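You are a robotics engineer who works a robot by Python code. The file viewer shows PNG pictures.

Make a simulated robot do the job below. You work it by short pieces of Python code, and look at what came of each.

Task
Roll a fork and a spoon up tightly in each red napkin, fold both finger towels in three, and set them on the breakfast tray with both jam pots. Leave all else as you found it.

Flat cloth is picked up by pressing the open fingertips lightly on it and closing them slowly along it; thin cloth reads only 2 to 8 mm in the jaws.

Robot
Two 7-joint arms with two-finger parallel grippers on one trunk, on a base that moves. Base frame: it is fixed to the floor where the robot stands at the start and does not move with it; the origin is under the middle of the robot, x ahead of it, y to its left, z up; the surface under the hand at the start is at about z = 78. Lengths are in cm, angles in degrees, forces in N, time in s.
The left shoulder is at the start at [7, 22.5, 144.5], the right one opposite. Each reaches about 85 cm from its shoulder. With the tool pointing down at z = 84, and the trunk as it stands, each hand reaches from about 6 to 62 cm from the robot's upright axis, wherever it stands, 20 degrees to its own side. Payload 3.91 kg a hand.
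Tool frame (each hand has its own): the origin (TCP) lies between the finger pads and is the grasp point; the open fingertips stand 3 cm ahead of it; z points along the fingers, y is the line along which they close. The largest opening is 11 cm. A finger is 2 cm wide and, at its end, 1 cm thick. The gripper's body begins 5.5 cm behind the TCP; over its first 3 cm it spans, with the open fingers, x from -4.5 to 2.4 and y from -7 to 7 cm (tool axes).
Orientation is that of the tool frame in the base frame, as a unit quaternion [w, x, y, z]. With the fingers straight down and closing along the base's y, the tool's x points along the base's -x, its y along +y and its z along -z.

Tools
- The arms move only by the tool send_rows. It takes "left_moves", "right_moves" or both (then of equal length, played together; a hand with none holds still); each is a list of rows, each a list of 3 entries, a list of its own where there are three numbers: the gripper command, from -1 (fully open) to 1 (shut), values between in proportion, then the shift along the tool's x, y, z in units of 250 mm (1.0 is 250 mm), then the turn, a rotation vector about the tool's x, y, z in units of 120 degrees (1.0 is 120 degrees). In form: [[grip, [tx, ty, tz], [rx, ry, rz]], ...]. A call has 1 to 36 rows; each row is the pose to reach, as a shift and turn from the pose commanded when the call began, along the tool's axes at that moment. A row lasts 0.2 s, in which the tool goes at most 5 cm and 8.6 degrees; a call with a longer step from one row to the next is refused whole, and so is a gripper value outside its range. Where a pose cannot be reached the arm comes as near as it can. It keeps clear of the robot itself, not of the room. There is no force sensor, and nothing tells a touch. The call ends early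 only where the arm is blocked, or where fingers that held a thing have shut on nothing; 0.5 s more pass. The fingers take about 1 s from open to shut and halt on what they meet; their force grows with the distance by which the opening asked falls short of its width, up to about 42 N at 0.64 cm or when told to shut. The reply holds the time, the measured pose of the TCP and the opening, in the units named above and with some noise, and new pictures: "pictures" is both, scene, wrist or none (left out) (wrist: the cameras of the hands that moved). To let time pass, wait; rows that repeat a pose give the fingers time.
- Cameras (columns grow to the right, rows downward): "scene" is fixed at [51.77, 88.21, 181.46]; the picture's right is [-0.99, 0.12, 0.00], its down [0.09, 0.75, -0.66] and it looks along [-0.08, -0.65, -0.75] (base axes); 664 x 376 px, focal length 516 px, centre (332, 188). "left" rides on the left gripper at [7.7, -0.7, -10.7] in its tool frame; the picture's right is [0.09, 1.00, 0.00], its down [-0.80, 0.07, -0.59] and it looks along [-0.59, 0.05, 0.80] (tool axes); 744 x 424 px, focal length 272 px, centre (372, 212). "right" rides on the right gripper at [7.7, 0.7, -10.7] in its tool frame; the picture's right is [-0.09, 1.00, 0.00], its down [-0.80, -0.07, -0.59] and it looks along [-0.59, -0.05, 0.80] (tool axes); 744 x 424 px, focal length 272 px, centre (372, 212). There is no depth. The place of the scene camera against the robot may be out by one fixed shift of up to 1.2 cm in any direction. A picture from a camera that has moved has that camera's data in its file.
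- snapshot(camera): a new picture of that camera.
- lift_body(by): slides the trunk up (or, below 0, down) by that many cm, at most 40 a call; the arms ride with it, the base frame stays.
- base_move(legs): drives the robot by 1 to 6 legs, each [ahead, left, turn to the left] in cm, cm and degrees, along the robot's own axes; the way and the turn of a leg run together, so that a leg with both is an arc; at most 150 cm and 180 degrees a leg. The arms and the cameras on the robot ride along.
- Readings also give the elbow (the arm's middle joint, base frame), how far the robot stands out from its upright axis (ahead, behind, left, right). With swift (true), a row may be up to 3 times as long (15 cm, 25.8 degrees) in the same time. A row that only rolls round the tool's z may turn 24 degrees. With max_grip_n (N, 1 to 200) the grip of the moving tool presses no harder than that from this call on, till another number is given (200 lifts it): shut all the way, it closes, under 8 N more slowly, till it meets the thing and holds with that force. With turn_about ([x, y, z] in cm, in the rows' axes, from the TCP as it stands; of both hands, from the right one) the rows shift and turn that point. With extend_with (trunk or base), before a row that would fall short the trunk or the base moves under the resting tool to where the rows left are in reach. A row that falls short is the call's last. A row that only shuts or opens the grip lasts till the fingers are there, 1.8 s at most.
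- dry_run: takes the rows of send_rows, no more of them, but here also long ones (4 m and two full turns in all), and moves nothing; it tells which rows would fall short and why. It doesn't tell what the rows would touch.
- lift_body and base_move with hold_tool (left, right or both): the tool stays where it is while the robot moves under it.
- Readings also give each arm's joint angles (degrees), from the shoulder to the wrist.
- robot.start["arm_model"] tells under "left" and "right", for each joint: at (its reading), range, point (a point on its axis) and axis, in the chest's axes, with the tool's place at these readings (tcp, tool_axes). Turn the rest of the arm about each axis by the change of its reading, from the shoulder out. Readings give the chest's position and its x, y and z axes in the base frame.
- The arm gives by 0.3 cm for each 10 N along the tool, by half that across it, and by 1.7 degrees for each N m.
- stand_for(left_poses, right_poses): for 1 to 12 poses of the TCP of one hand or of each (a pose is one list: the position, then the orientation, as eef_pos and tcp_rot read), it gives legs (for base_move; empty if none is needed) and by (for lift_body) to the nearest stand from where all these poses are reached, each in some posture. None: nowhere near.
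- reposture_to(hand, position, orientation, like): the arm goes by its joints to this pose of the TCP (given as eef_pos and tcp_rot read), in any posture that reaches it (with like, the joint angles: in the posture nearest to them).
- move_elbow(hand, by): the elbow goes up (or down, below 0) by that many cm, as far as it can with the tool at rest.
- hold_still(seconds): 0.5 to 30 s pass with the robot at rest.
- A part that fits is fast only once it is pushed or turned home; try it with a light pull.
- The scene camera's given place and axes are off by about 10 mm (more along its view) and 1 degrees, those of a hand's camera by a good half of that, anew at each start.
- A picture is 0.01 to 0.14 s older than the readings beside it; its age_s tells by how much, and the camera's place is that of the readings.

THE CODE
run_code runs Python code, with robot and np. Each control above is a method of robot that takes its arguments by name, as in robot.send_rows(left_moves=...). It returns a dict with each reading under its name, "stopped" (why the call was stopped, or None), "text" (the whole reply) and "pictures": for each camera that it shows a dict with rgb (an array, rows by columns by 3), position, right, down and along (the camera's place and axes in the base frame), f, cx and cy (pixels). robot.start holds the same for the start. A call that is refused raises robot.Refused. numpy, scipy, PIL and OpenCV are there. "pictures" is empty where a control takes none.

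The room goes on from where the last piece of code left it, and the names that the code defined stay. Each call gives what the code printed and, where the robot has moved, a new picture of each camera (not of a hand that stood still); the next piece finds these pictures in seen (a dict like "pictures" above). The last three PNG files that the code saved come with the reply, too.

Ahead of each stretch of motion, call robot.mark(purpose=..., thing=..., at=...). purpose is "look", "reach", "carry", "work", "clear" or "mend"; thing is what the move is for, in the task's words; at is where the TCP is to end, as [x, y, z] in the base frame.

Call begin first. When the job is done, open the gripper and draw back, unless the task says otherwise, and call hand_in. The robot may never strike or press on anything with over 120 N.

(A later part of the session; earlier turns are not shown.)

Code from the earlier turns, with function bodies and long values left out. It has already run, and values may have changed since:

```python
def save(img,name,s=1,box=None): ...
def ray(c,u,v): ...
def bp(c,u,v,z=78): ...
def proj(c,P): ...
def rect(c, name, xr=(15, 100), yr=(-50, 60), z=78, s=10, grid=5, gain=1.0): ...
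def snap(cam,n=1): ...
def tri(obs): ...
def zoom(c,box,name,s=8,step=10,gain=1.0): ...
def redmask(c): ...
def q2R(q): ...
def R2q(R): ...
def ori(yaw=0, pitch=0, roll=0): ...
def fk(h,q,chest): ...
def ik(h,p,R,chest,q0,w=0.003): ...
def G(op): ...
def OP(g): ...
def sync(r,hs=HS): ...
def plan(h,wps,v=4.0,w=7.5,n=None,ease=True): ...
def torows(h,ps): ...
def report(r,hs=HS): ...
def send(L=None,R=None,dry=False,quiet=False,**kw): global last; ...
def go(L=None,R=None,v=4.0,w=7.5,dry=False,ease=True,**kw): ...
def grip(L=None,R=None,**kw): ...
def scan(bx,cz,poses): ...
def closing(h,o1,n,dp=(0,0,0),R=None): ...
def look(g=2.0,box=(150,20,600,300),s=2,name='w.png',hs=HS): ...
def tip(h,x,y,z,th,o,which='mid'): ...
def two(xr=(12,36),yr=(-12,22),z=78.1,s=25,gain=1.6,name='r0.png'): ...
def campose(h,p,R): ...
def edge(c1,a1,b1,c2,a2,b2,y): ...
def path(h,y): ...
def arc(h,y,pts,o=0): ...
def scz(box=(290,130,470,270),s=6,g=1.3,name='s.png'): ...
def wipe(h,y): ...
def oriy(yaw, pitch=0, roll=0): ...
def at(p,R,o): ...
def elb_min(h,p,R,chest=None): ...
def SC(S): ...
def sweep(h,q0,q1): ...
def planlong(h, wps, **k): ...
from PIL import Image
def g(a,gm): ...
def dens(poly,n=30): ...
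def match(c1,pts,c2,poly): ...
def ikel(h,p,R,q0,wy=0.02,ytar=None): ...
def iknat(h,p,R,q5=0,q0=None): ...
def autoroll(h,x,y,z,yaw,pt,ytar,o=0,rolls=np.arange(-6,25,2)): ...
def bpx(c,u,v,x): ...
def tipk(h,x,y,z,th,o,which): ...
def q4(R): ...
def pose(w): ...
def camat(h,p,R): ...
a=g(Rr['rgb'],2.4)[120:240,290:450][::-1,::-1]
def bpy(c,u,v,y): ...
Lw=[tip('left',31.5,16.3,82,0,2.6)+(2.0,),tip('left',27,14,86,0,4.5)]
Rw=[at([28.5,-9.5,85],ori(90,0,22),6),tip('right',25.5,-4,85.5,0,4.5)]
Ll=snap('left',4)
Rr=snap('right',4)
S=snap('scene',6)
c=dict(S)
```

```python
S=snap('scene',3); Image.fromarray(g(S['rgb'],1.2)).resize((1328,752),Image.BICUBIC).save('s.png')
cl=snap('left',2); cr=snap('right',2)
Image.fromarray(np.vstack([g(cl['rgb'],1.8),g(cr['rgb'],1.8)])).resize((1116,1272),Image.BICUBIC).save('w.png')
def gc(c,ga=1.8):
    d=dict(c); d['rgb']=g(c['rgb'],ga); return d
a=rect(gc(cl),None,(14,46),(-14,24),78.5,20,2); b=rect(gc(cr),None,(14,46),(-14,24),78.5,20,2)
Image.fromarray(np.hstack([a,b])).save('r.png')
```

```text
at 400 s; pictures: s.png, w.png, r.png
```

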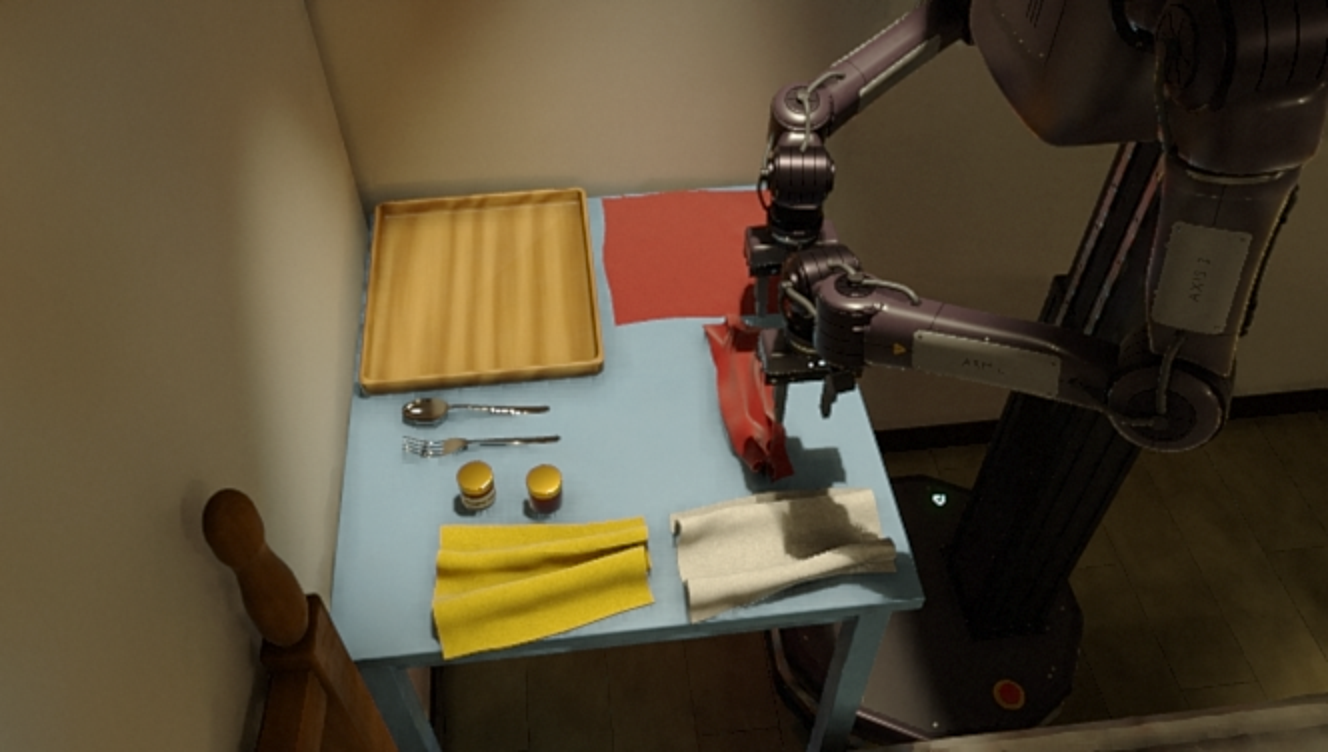

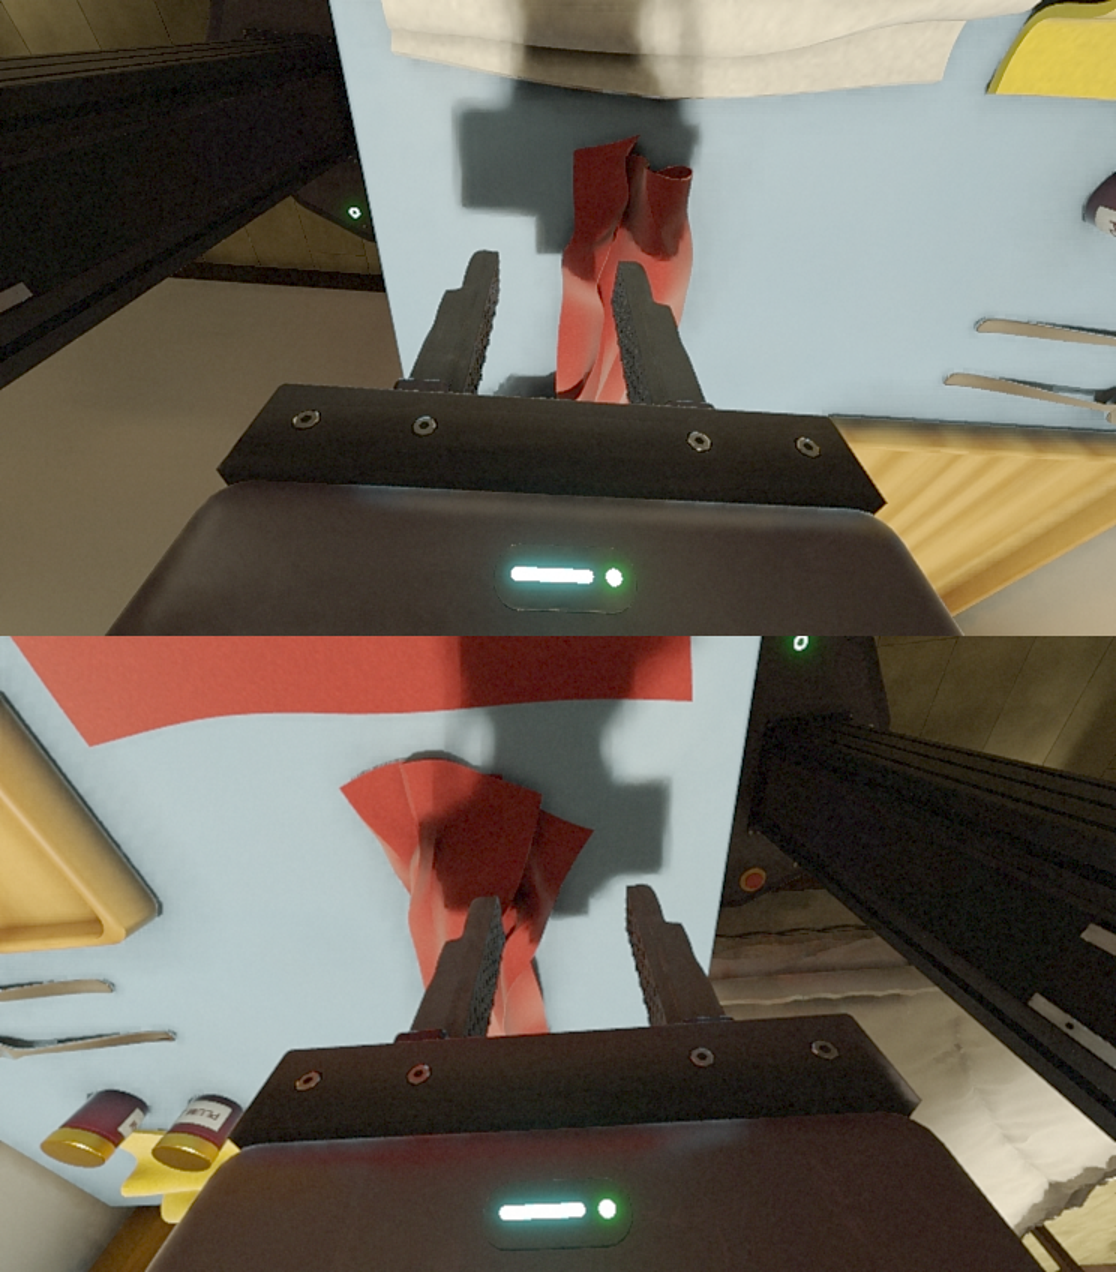

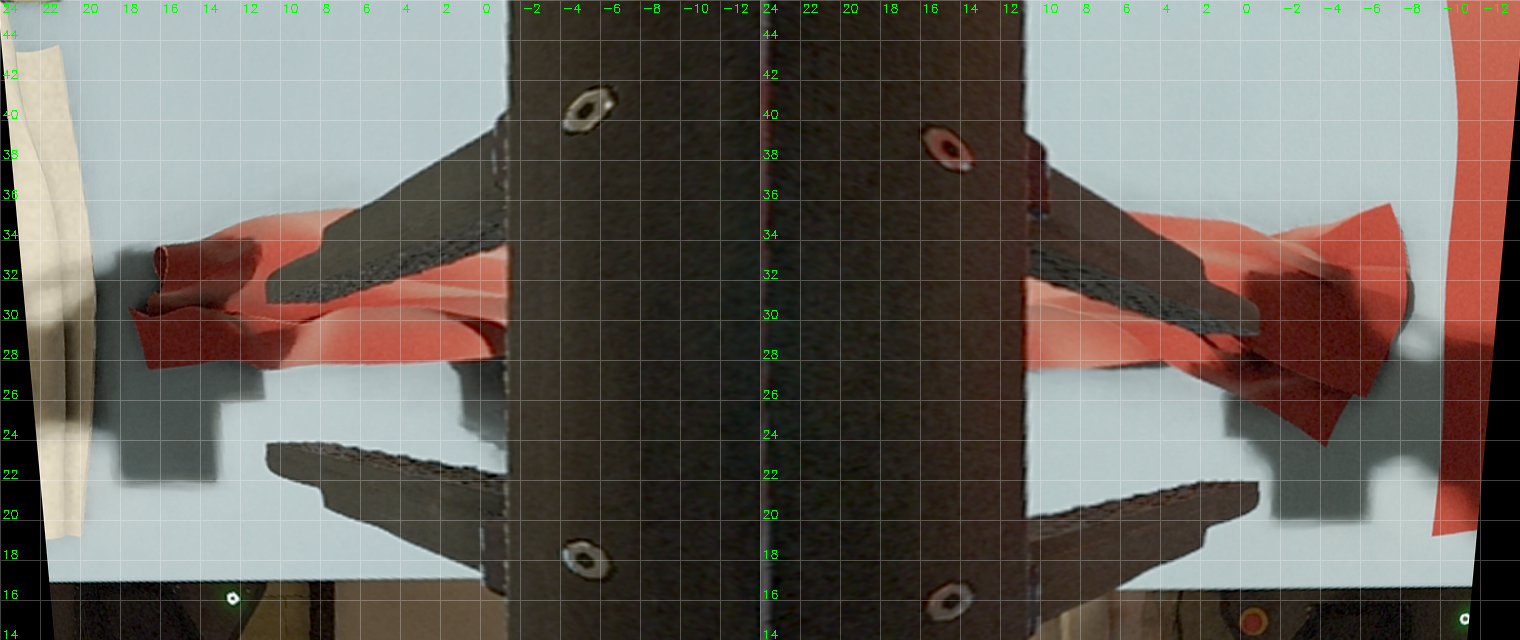

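```python
cl=snap('left',4); cr=snap('right',4); S=snap('scene',6)
zoom(gc(cl,2.2),(350,70,490,280),'a.png',5)
zoom(gc(cr,2.2),(210,60,420,280),'b.png',5)
zoom(gc(S,1.5),(335,145,425,250),'c.png',10)
```

```text
at 400 s; pictures: a.png, b.png, c.png
```

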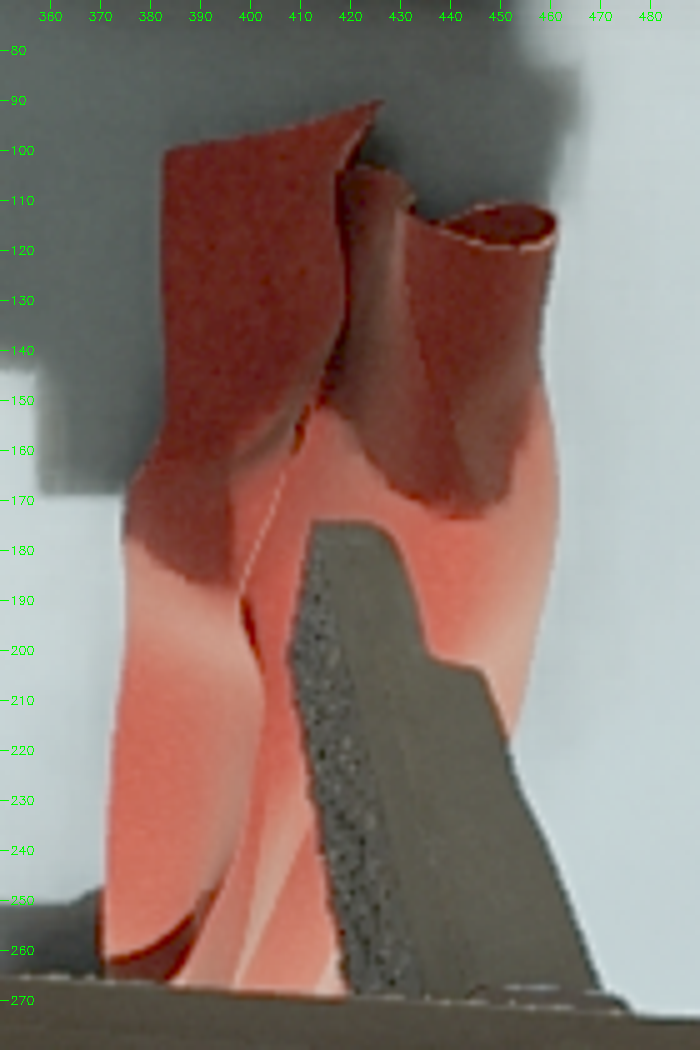

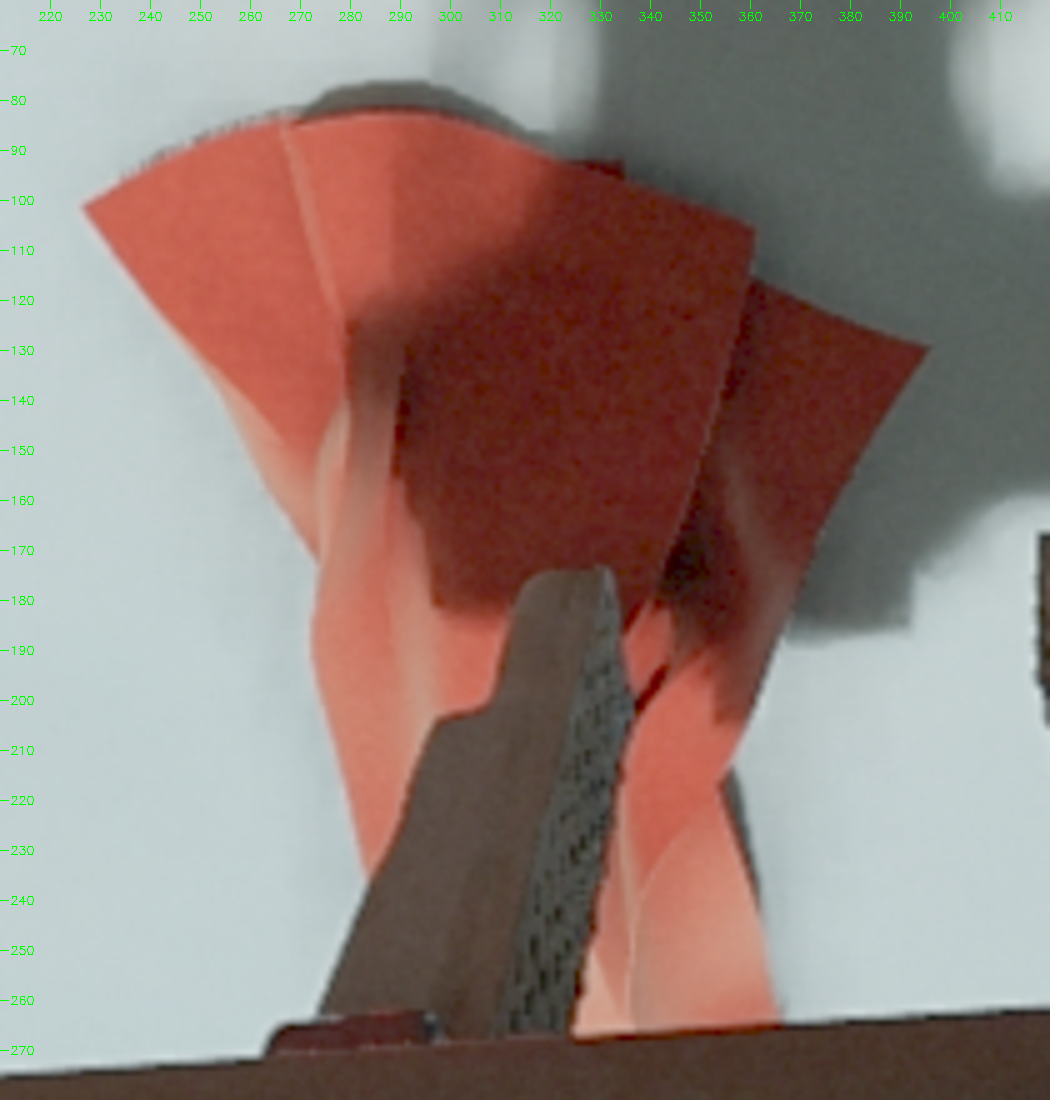

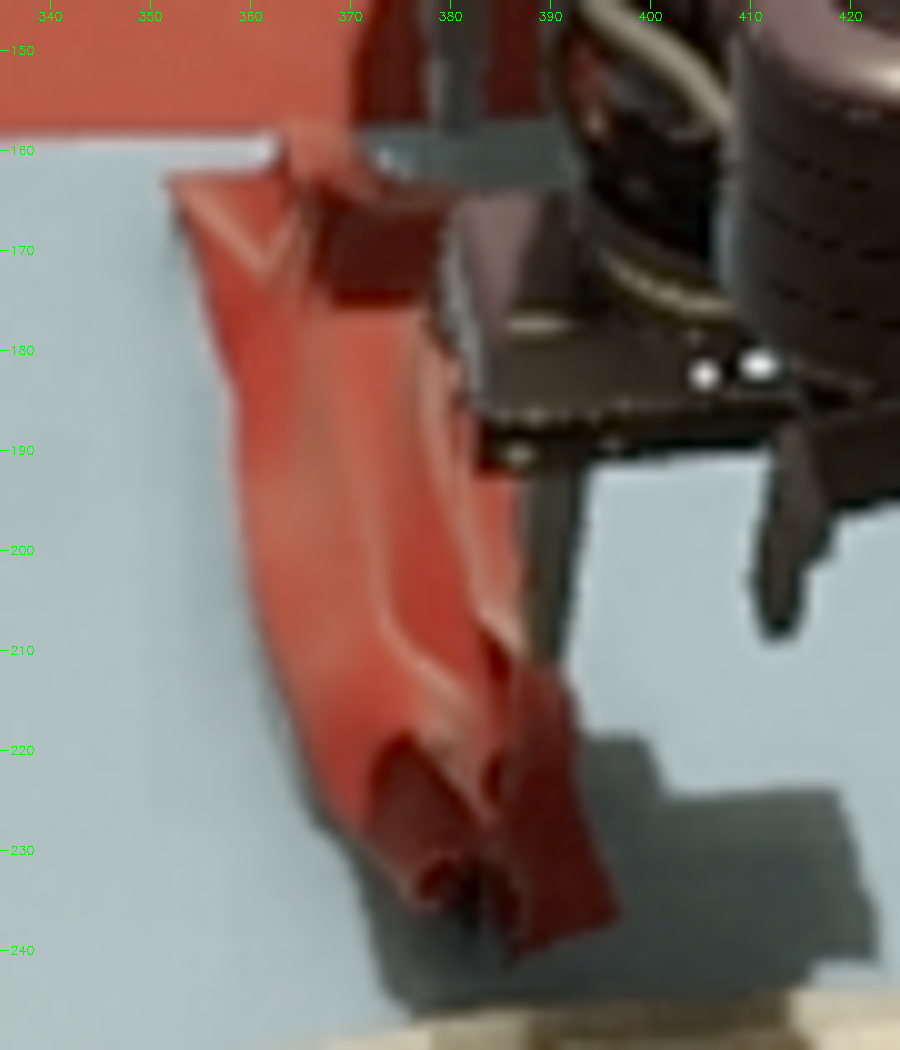

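```python
Sc=SC(S)
for nm,o in {'L rear':[(cl,383,100),(Sc,397,236.5)],'L front corner':[(cl,426,90),(Sc,386,241)],'L loop top':[(cl,452,119),(Sc,380,230.5)],'R front fold':[(cr,226.5,101),(Sc,351.5,163)],'R ridge':[(cr,267,84),(Sc,363,158.5)]}.items():
    p,e=tri(o); print(nm,np.round(p,2),e)
for u,v in [(396,129),(361,106),(360,116),(334,92),(354,216),(365,265)]:
    print((u,v),np.round(bp(cr,u,v,78.1),2),np.round(bp(cr,u,v,79),2))
for u,v in [(383,100),(426,90),(383,155),(375,175),(371,260),(398,190),(418,130)]:
    print((u,v),np.round(bp(cl,u,v,78.1),2),np.round(bp(cl,u,v,79.5),2))
```

```text
L rear [27.59 16.64 78.56] [array([0.1, 0.1]), array([0.1, 0. ])]
L front corner [30.56 17.65 78.62] [array([-0.4, -0.5]), array([-0.1, -0.1])]
L loop top [32.03 16.62 81.69] [array([0.1, 0.1]), array([0., 0.])]
R front fold [35.23 -7.89 80.  ] [array([-3.1, -0.9]), array([0.6, 0.3])]
R ridge [31.95 -8.76 80.52] [array([-2.7, -0.8]), array([0.6, 0.2])]
(396, 129) [23.63 -4.17 78.1 ] [23.69 -4.5  79.  ]
(361, 106) [26.18 -6.16 78.1 ] [26.12 -6.4  79.  ]
(360, 116) [26.34 -5.43 78.1 ] [26.28 -5.71 79.  ]
(334, 92) [28.02 -7.31 78.1 ] [27.89 -7.51 79.  ]
(354, 216) [28.05  4.12 78.1 ] [27.91  3.43 79.  ]
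(365, 265) [27.71 11.18 78.1 ] [27.59 10.19 79.  ]
(383, 100) [27.61 16.53 78.1 ] [27.52 16.87 79.5 ]
(426, 90) [30.7  17.51 78.1 ] [30.41 17.79 79.5 ]
(383, 155) [28.11 12.09 78.1 ] [27.99 12.72 79.5 ]
(375, 175) [27.61 10.11 78.1 ] [27.53 10.87 79.5 ]
(371, 260) [28.2  -0.73 78.1 ] [28.07  0.73 79.5 ]
(398, 190) [29.89  8.73 78.1 ] [29.66  9.58 79.5 ]
(418, 130) [30.68 14.49 78.1 ] [30.39 14.96 79.5 ]
at 400 s; pictures: none, as the robot has not moved
```

```python
robot.mark(purpose='mend',thing='red napkin',at=[27.8,5.3,80.9])
L=[tip('left',28.3,15.0,81.5,0,3.2),tip('left',28.4,15.0,77.88,0,3.2)+(1.5,)]
R=[tip('right',27.0,-4.2,81.5,0,3.9),tip('right',27.05,-4.2,77.88,0,3.9)+(1.5,)]
d=go(L,R,dry=True)
if 'every' in d['text']:
    r=go(L,R,v=3); print(r['right_elbow'])
    look(2.0,(200,20,560,300),2)
```

```text
dry 5 every row is in reach
left pos [28.4, 15.02, 81.22] err [0.   0.02 0.34] [ 0.  -0.2  0.2] open 3.17 q [2, 18, -46, 80, -33, -64, -12] elb [7.3, 38.5, 115.5]
right pos [27.26, -4.03, 81.91] err [0.21 0.17 1.03] [ 0.5 -1.5 -0.2] open 3.92 q [-4, 25, -41, 88, -34, -62, -14] elb [4.6, -26.1, 116.69]
t 401.5 chest [-2.18, 8.04, 144.41] base [-1.59, 8.14, 0.1]
[4.6, -26.1, 116.69]
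at 402 s; pictures: scene, right, left, w.png
```

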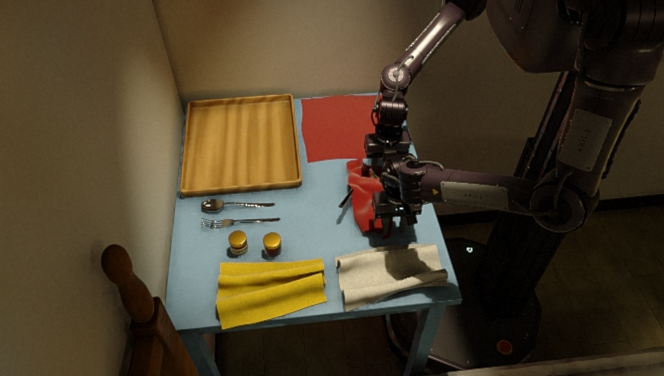

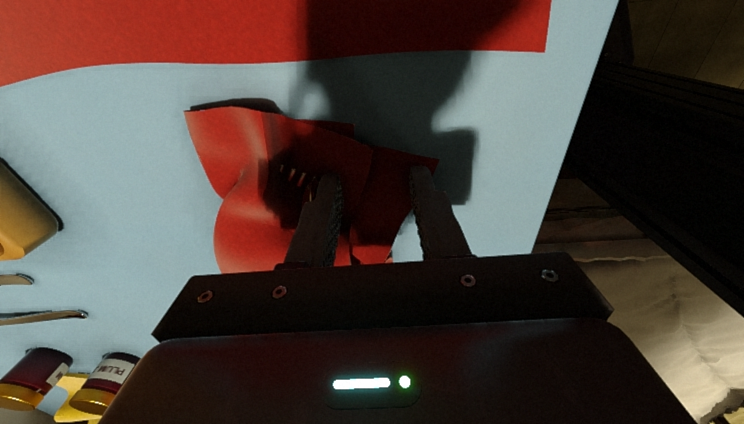

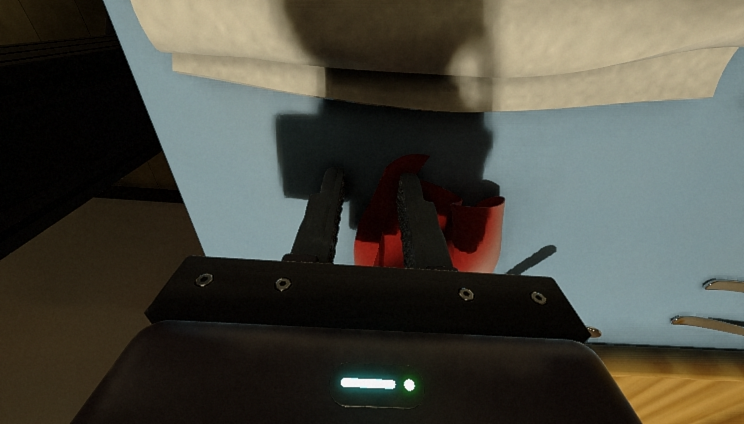

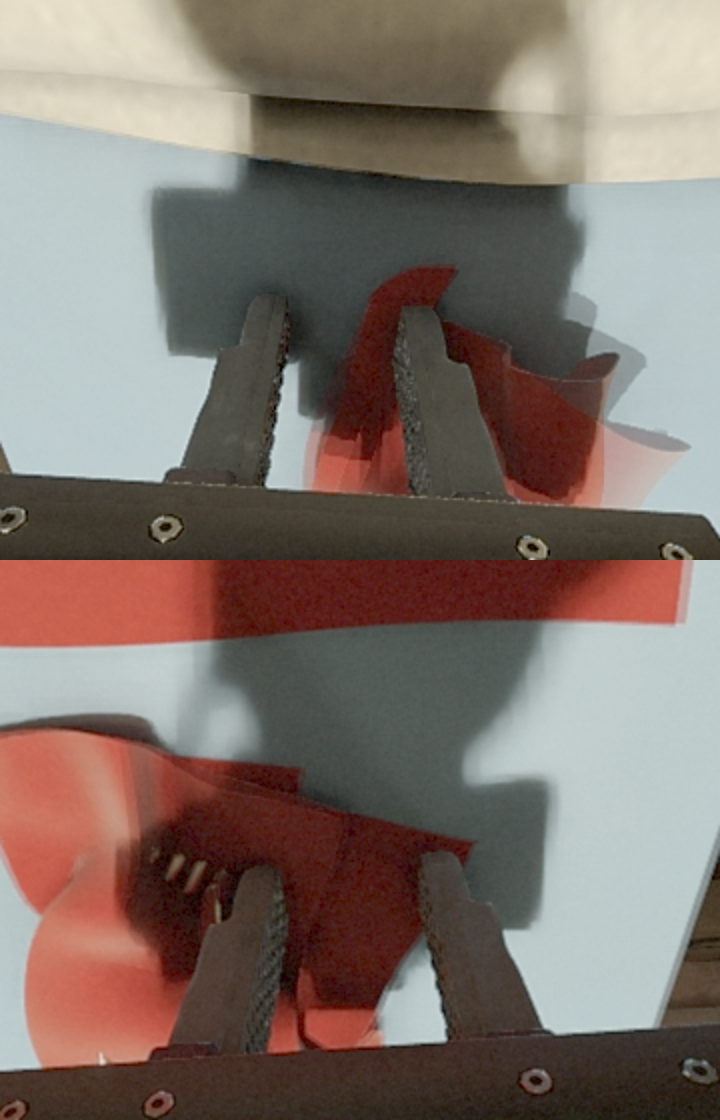

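```python
robot.mark(purpose='mend',thing='red napkin',at=[27.8,5.3,87])
L=[tip('left',28.4,15.0,79.2,0,3.2)+(0.6,),tip('left',28.4,15.0,85,0,3.2)+(2.5,)]
R=[tip('right',27.05,-4.2,79.8,0,3.9)+(0.8,),tip('right',27.0,-4.2,85,0,3.9)+(2.5,)]
r=go(L,R,v=3)
look(2.0,(200,20,560,300),2); S=scz((310,140,440,260),7)
```

```text
left pos [28.37, 15.06, 88.04] err [-0.03  0.06  0.04] [ 0.  -0.2 -0. ] open 3.19 q [-6, 16, -34, 94, -47, -77, -9] elb [3.7, 37.5, 115.1]
right pos [27.03, -4.3, 87.89] err [ 0.03 -0.1  -0.11] [ 0.   0.2 -0.1] open 3.98 q [-11, 21, -27, 99, -52, -73, -8] elb [1.3, -24.3, 116.2]
t 403.6 chest [-1.78, 8.03, 144.35] base [-1.58, 8.14, 0.1]
at 405 s; pictures: scene, right, left, w.png, s.png
```

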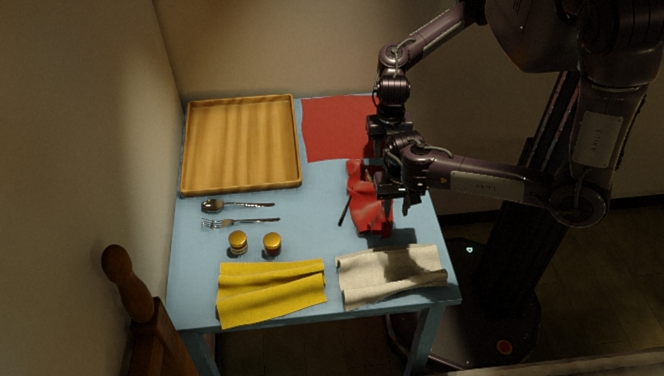

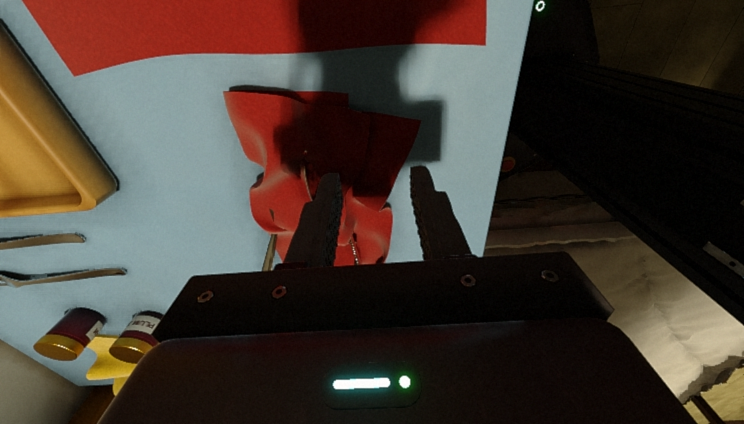

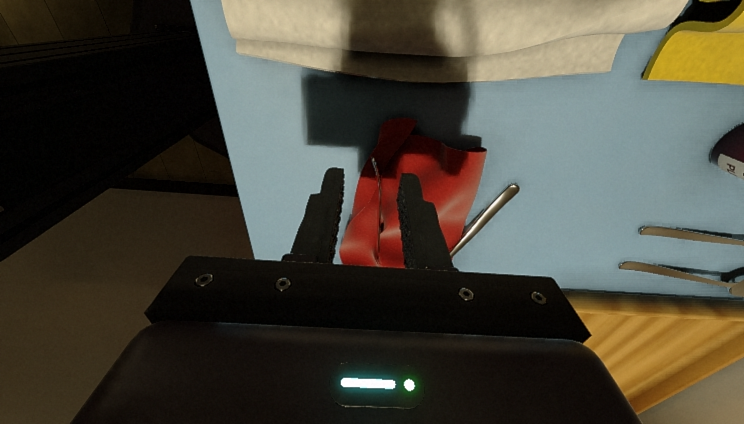

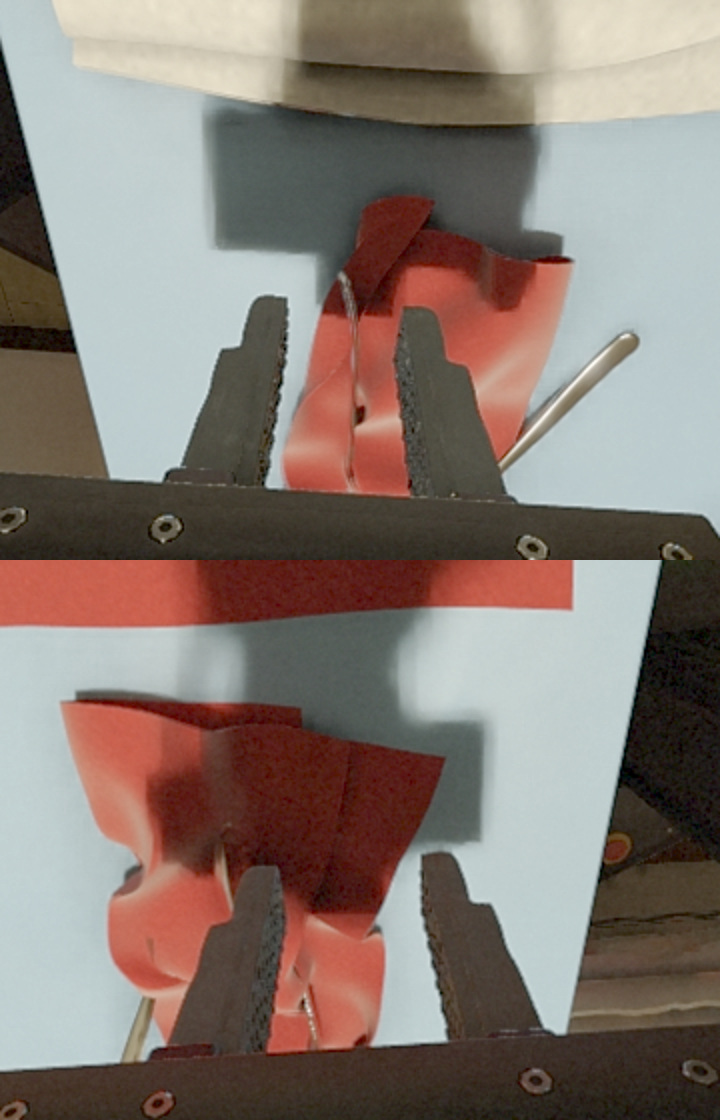

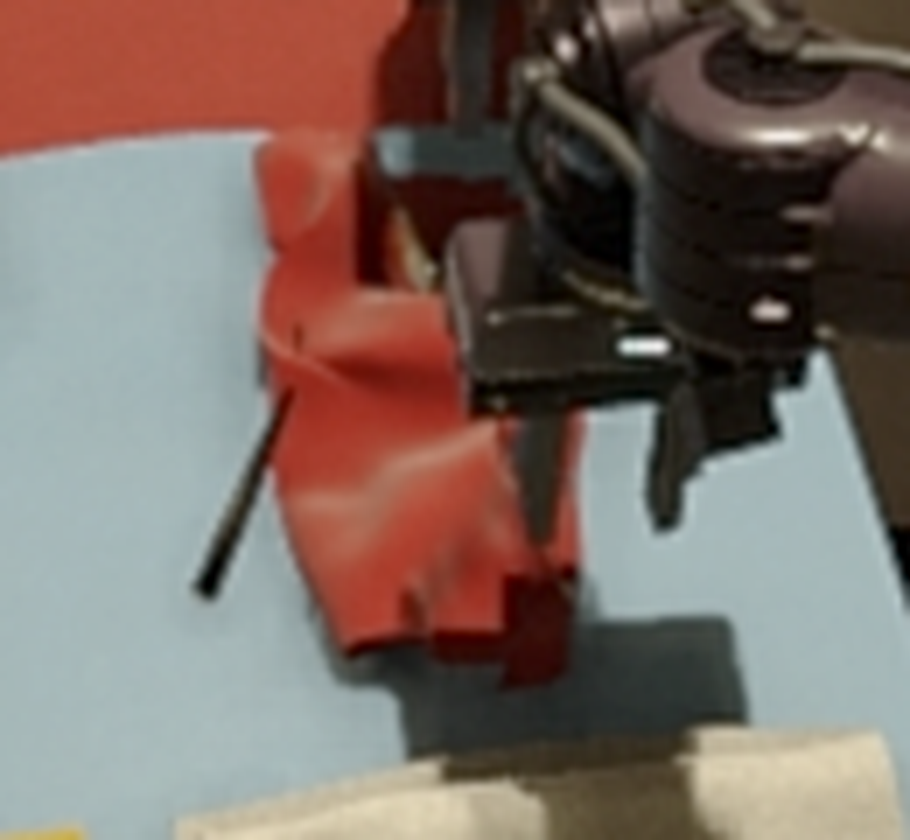

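```python
cl=snap('left',4); cr=snap('right',4); S=snap('scene',6); Sc=SC(S)
zoom(gc(cl,2.2),(325,105,535,275),'a.png',6)
zoom(gc(cr,2.2),(210,75,430,280),'b.png',5)
a=rect(gc(cl),None,(20,46),(-12,22),78.7,22,2); b=rect(gc(cr),None,(20,46),(-12,22),78.7,22,2)
Image.fromarray(np.hstack([a,b])).save('r.png')
```

```text
at 406 s; pictures: a.png, b.png, r.png
```

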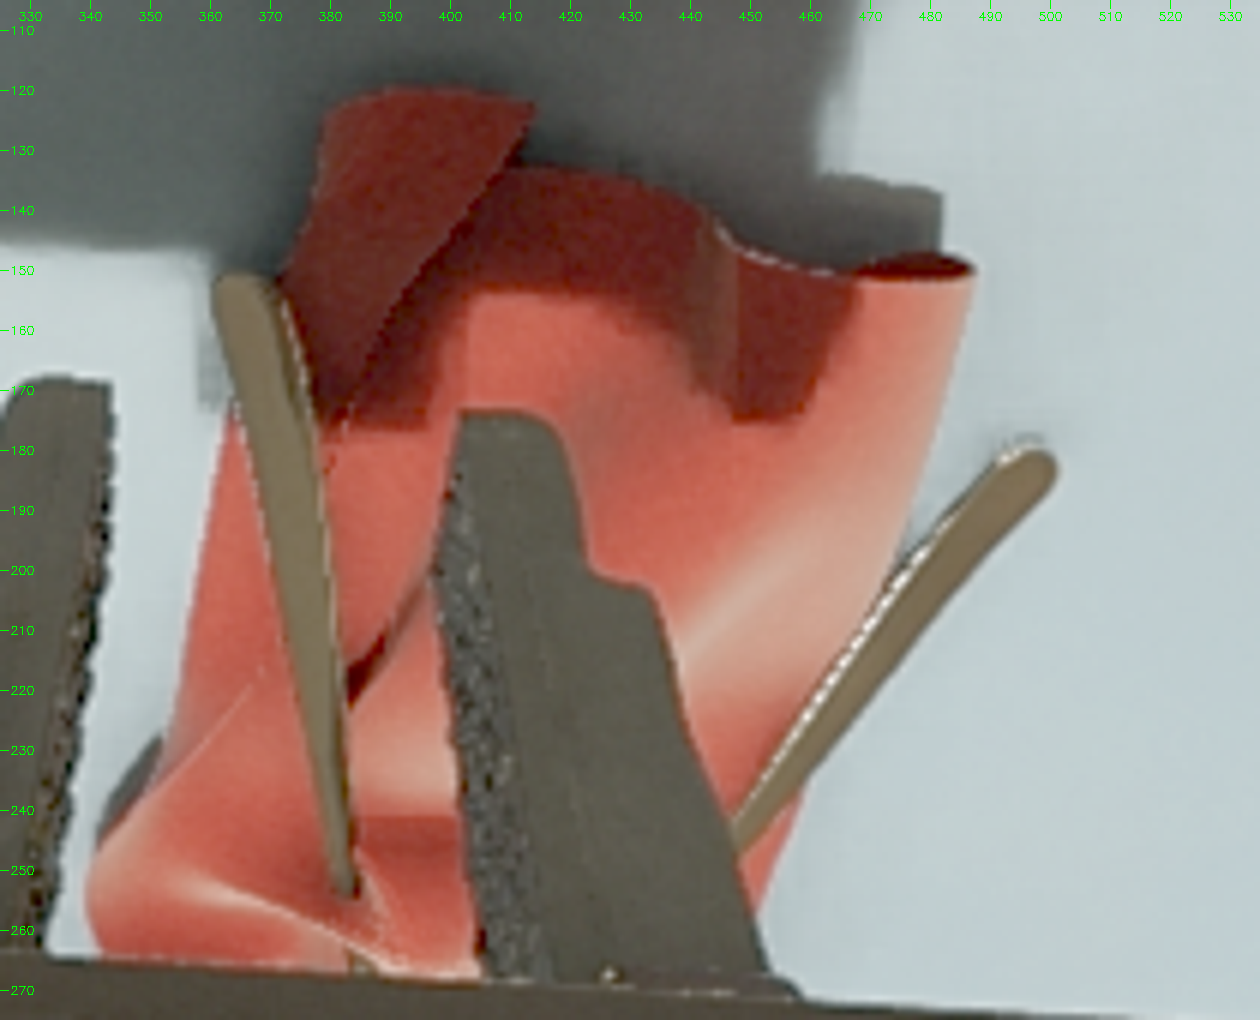

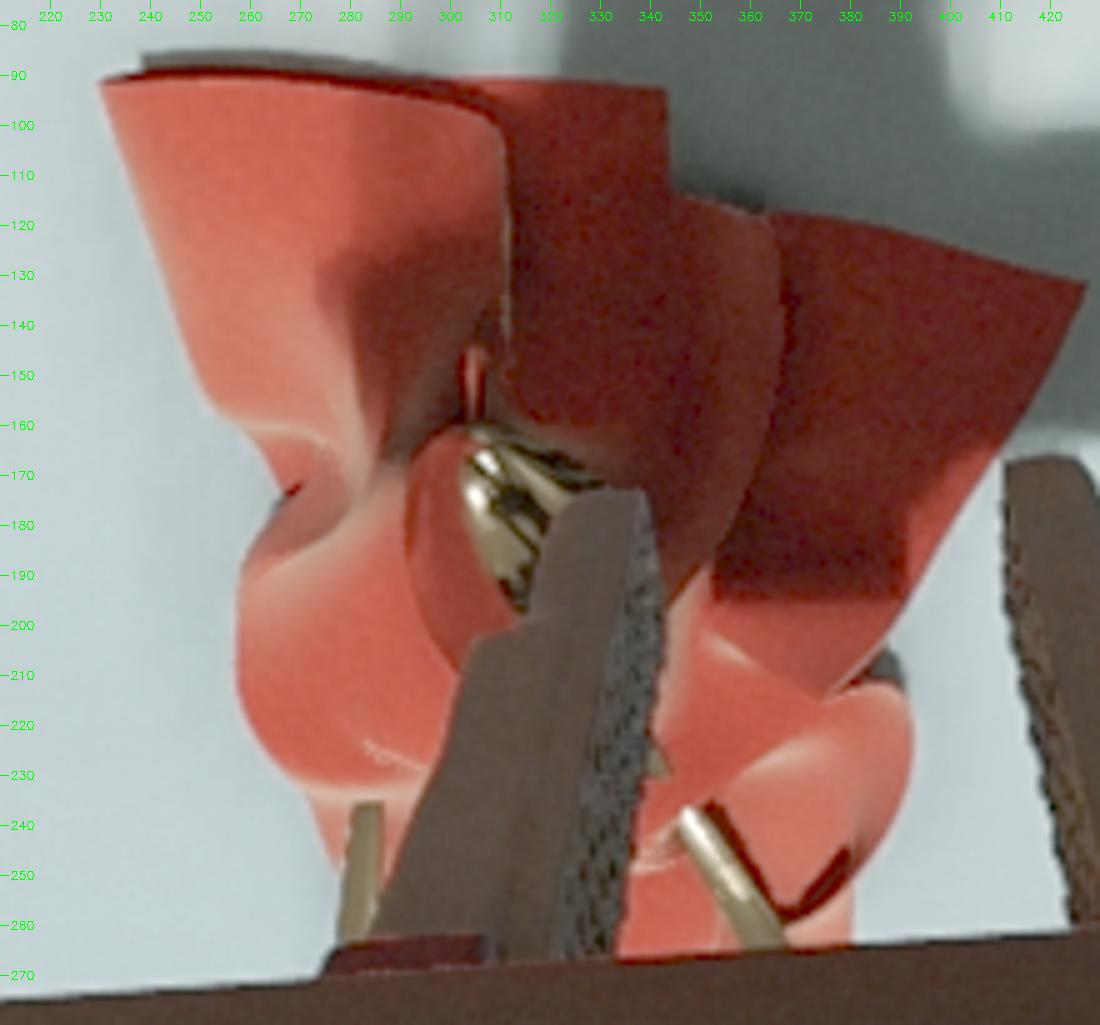

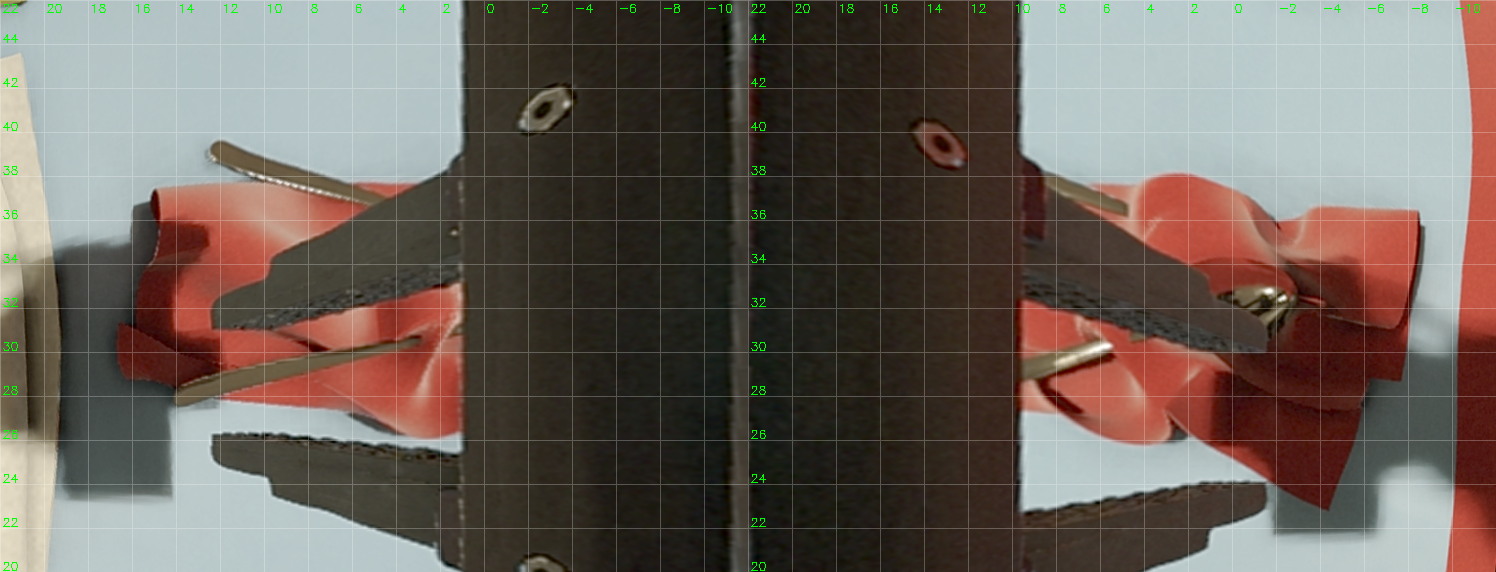

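```python
cl=snap('left',4); cr=snap('right',4); S=snap('scene',8); Sc=SC(S)
zoom(gc(cl,2.2),(325,105,535,275),'a.png',5)
zoom(gc(cr,2.2),(210,75,430,280),'b.png',4)
zoom(gc(S,1.5),(330,150,420,250),'c.png',10)
```

```text
at 406 s; pictures: a.png, b.png, c.png
```

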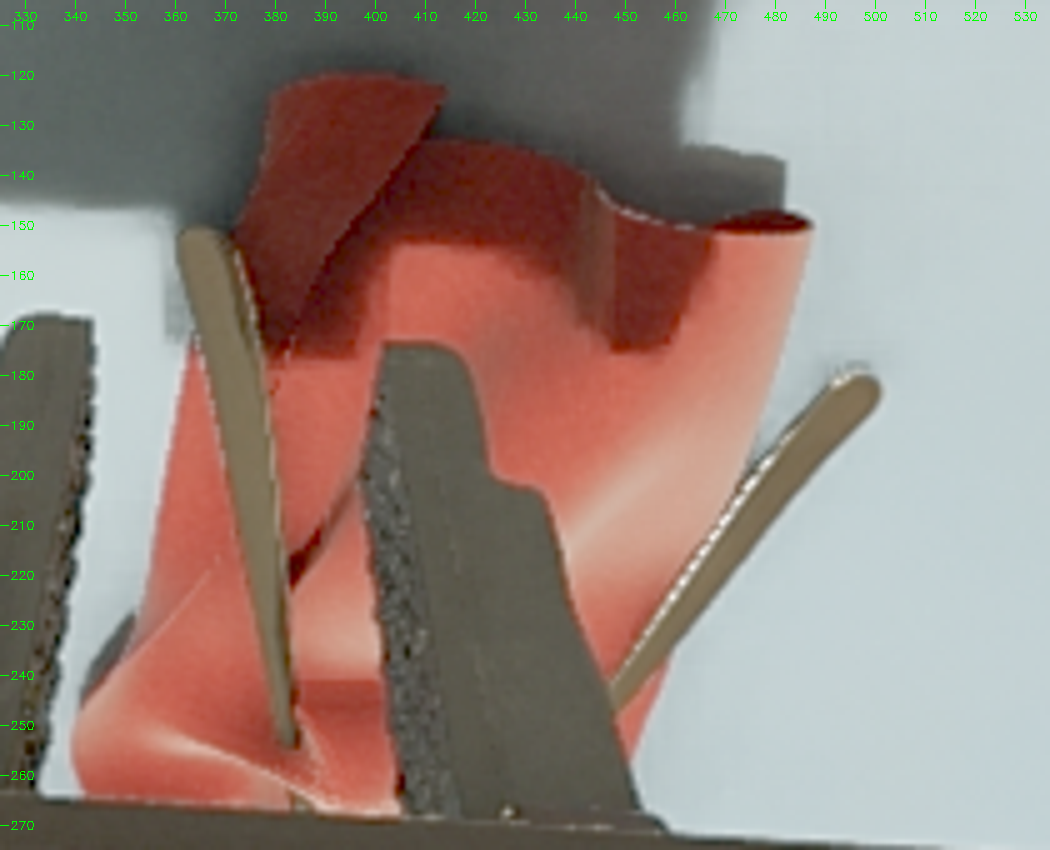

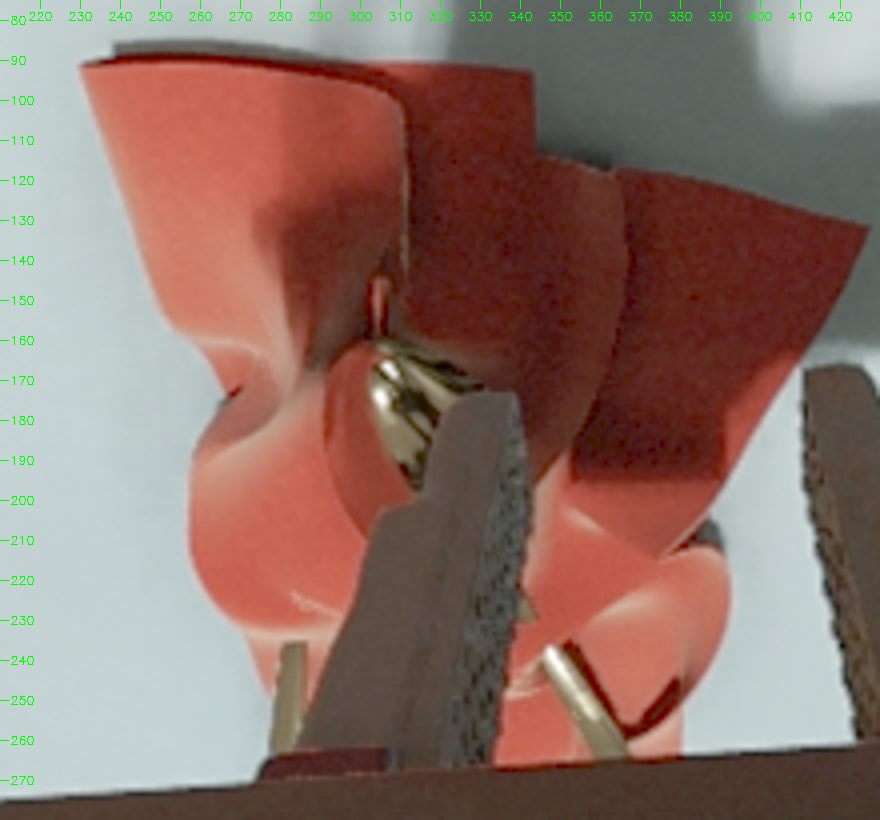

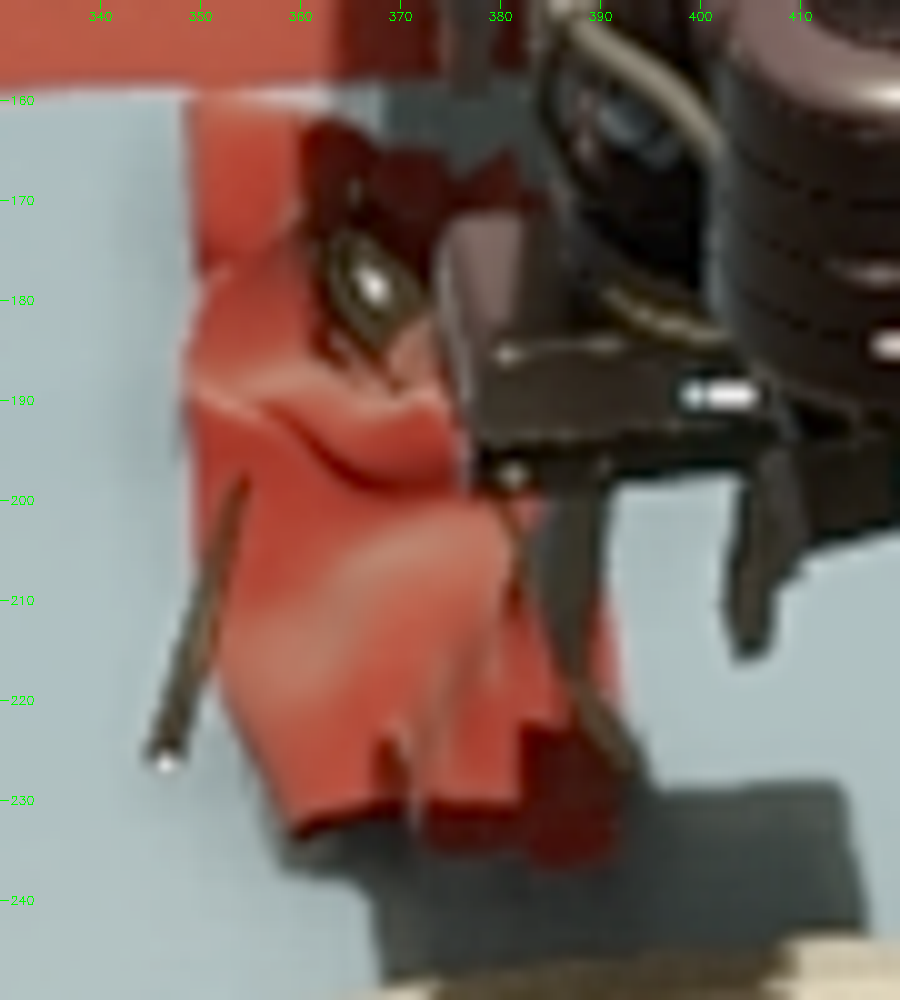

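```python
for nm,o in {'fork end':[(cl,497,182),(Sc,346.3,226)],'fork entry':[(cr,283.5,235.5),(Sc,354.3,197.5)],'spoon end':[(cl,366,151),(Sc,393.5,228)],'spoon entry':[(cl,382.5,254),(cr,348,237)],'bowl tip':[(cr,304,160),(Sc,363.5,172)],'bowl tip2':[(cr,304,160),(Sc,362,171)]}.items():
    p,e=tri(o); print(nm,np.round(p,2),e)
for z in (78.5,79,79.5,80,80.5): print(z,np.round(bp(cl,375,205,z),2),np.round(bp(cr,362,262,z),2),'|',np.round(bp(cl,465,221,z),2),np.round(bp(cr,281,262,z),2))
```

```text
fork end [39.44 11.97 78.34] [array([0.2, 1.2]), array([0.2, 0.4])]
fork entry [36.19  3.97 79.58] [array([-1.7, -0.2]), array([0.6, 0.2])]
spoon end [27.97 14.08 78.69] [array([-0., -0.]), array([ 0., -0.])]
spoon entry [30.16  4.35 80.05] [array([-1.6, -0.3]), array([-1.8,  0.3])]
bowl tip [32.4  -3.82 80.39] [array([-4.9, -0.9]), array([1.3, 0.3])]
bowl tip2 [32.57 -3.96 80.57] [array([-8.2, -1.4]), array([2.1, 0.6])]
78.5 [29.18  8.88 78.5 ] [29.31  9.36 78.5 ] | [37.81  7.79 78.5 ] [37.9   8.55 78.5 ]
79 [29.14  9.23 79.  ] [29.24  8.83 79.  ] | [37.55  8.17 79.  ] [37.62  8.04 79.  ]
79.5 [29.1   9.57 79.5 ] [29.17  8.3  79.5 ] | [37.3   8.54 79.5 ] [37.33  7.53 79.5 ]
80 [29.07  9.92 80.  ] [29.09  7.78 80.  ] | [37.05  8.91 80.  ] [37.05  7.02 80.  ]
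80.5 [29.03 10.27 80.5 ] [29.02  7.25 80.5 ] | [36.8   9.29 80.5 ] [36.76  6.51 80.5 ]
at 406 s; pictures: none, as the robot has not moved
```

```python
robot.mark(purpose='mend',thing='spoon',at=[29.6,6.8,82.3])
Rs=ori(-77.3)
p=np.array([29.62,6.8,82.2])
L=[(p+[0,0.5,3.5],Rs,2.4),(p,Rs,2.4,1.5)]
R=[((26.5,-8.0,90.5),ori(90),3.9)]
print(elb_min('right',R[0][0],R[0][1]))
d=go(L,R,dry=True)
if 'every' in d['text']:
    r=go(L,R,v=3)
    look(2.0,(200,60,560,300),2)
```

```text
-36.13938616539725
dry 6 every row is in reach
left pos [29.71, 6.85, 82.24] err [0.09 0.05 0.04] [-0.2 -0.  -0. ] open 2.38 q [6, 7, -50, 73, -27, -69, -1] elb [9.4, 32.8, 114.7]
right pos [26.55, -8.06, 90.43] err [ 0.05 -0.06 -0.07] [ 0.   0.2 -0.1] open 3.98 q [-17, 18, -14, 105, -64, -76, -8] elb [-1.5, -23.3, 116.4]
t 408.4 chest [-1.74, 7.95, 144.35] base [-1.58, 8.14, 0.1]
at 408 s; pictures: scene, right, left, w.png
```

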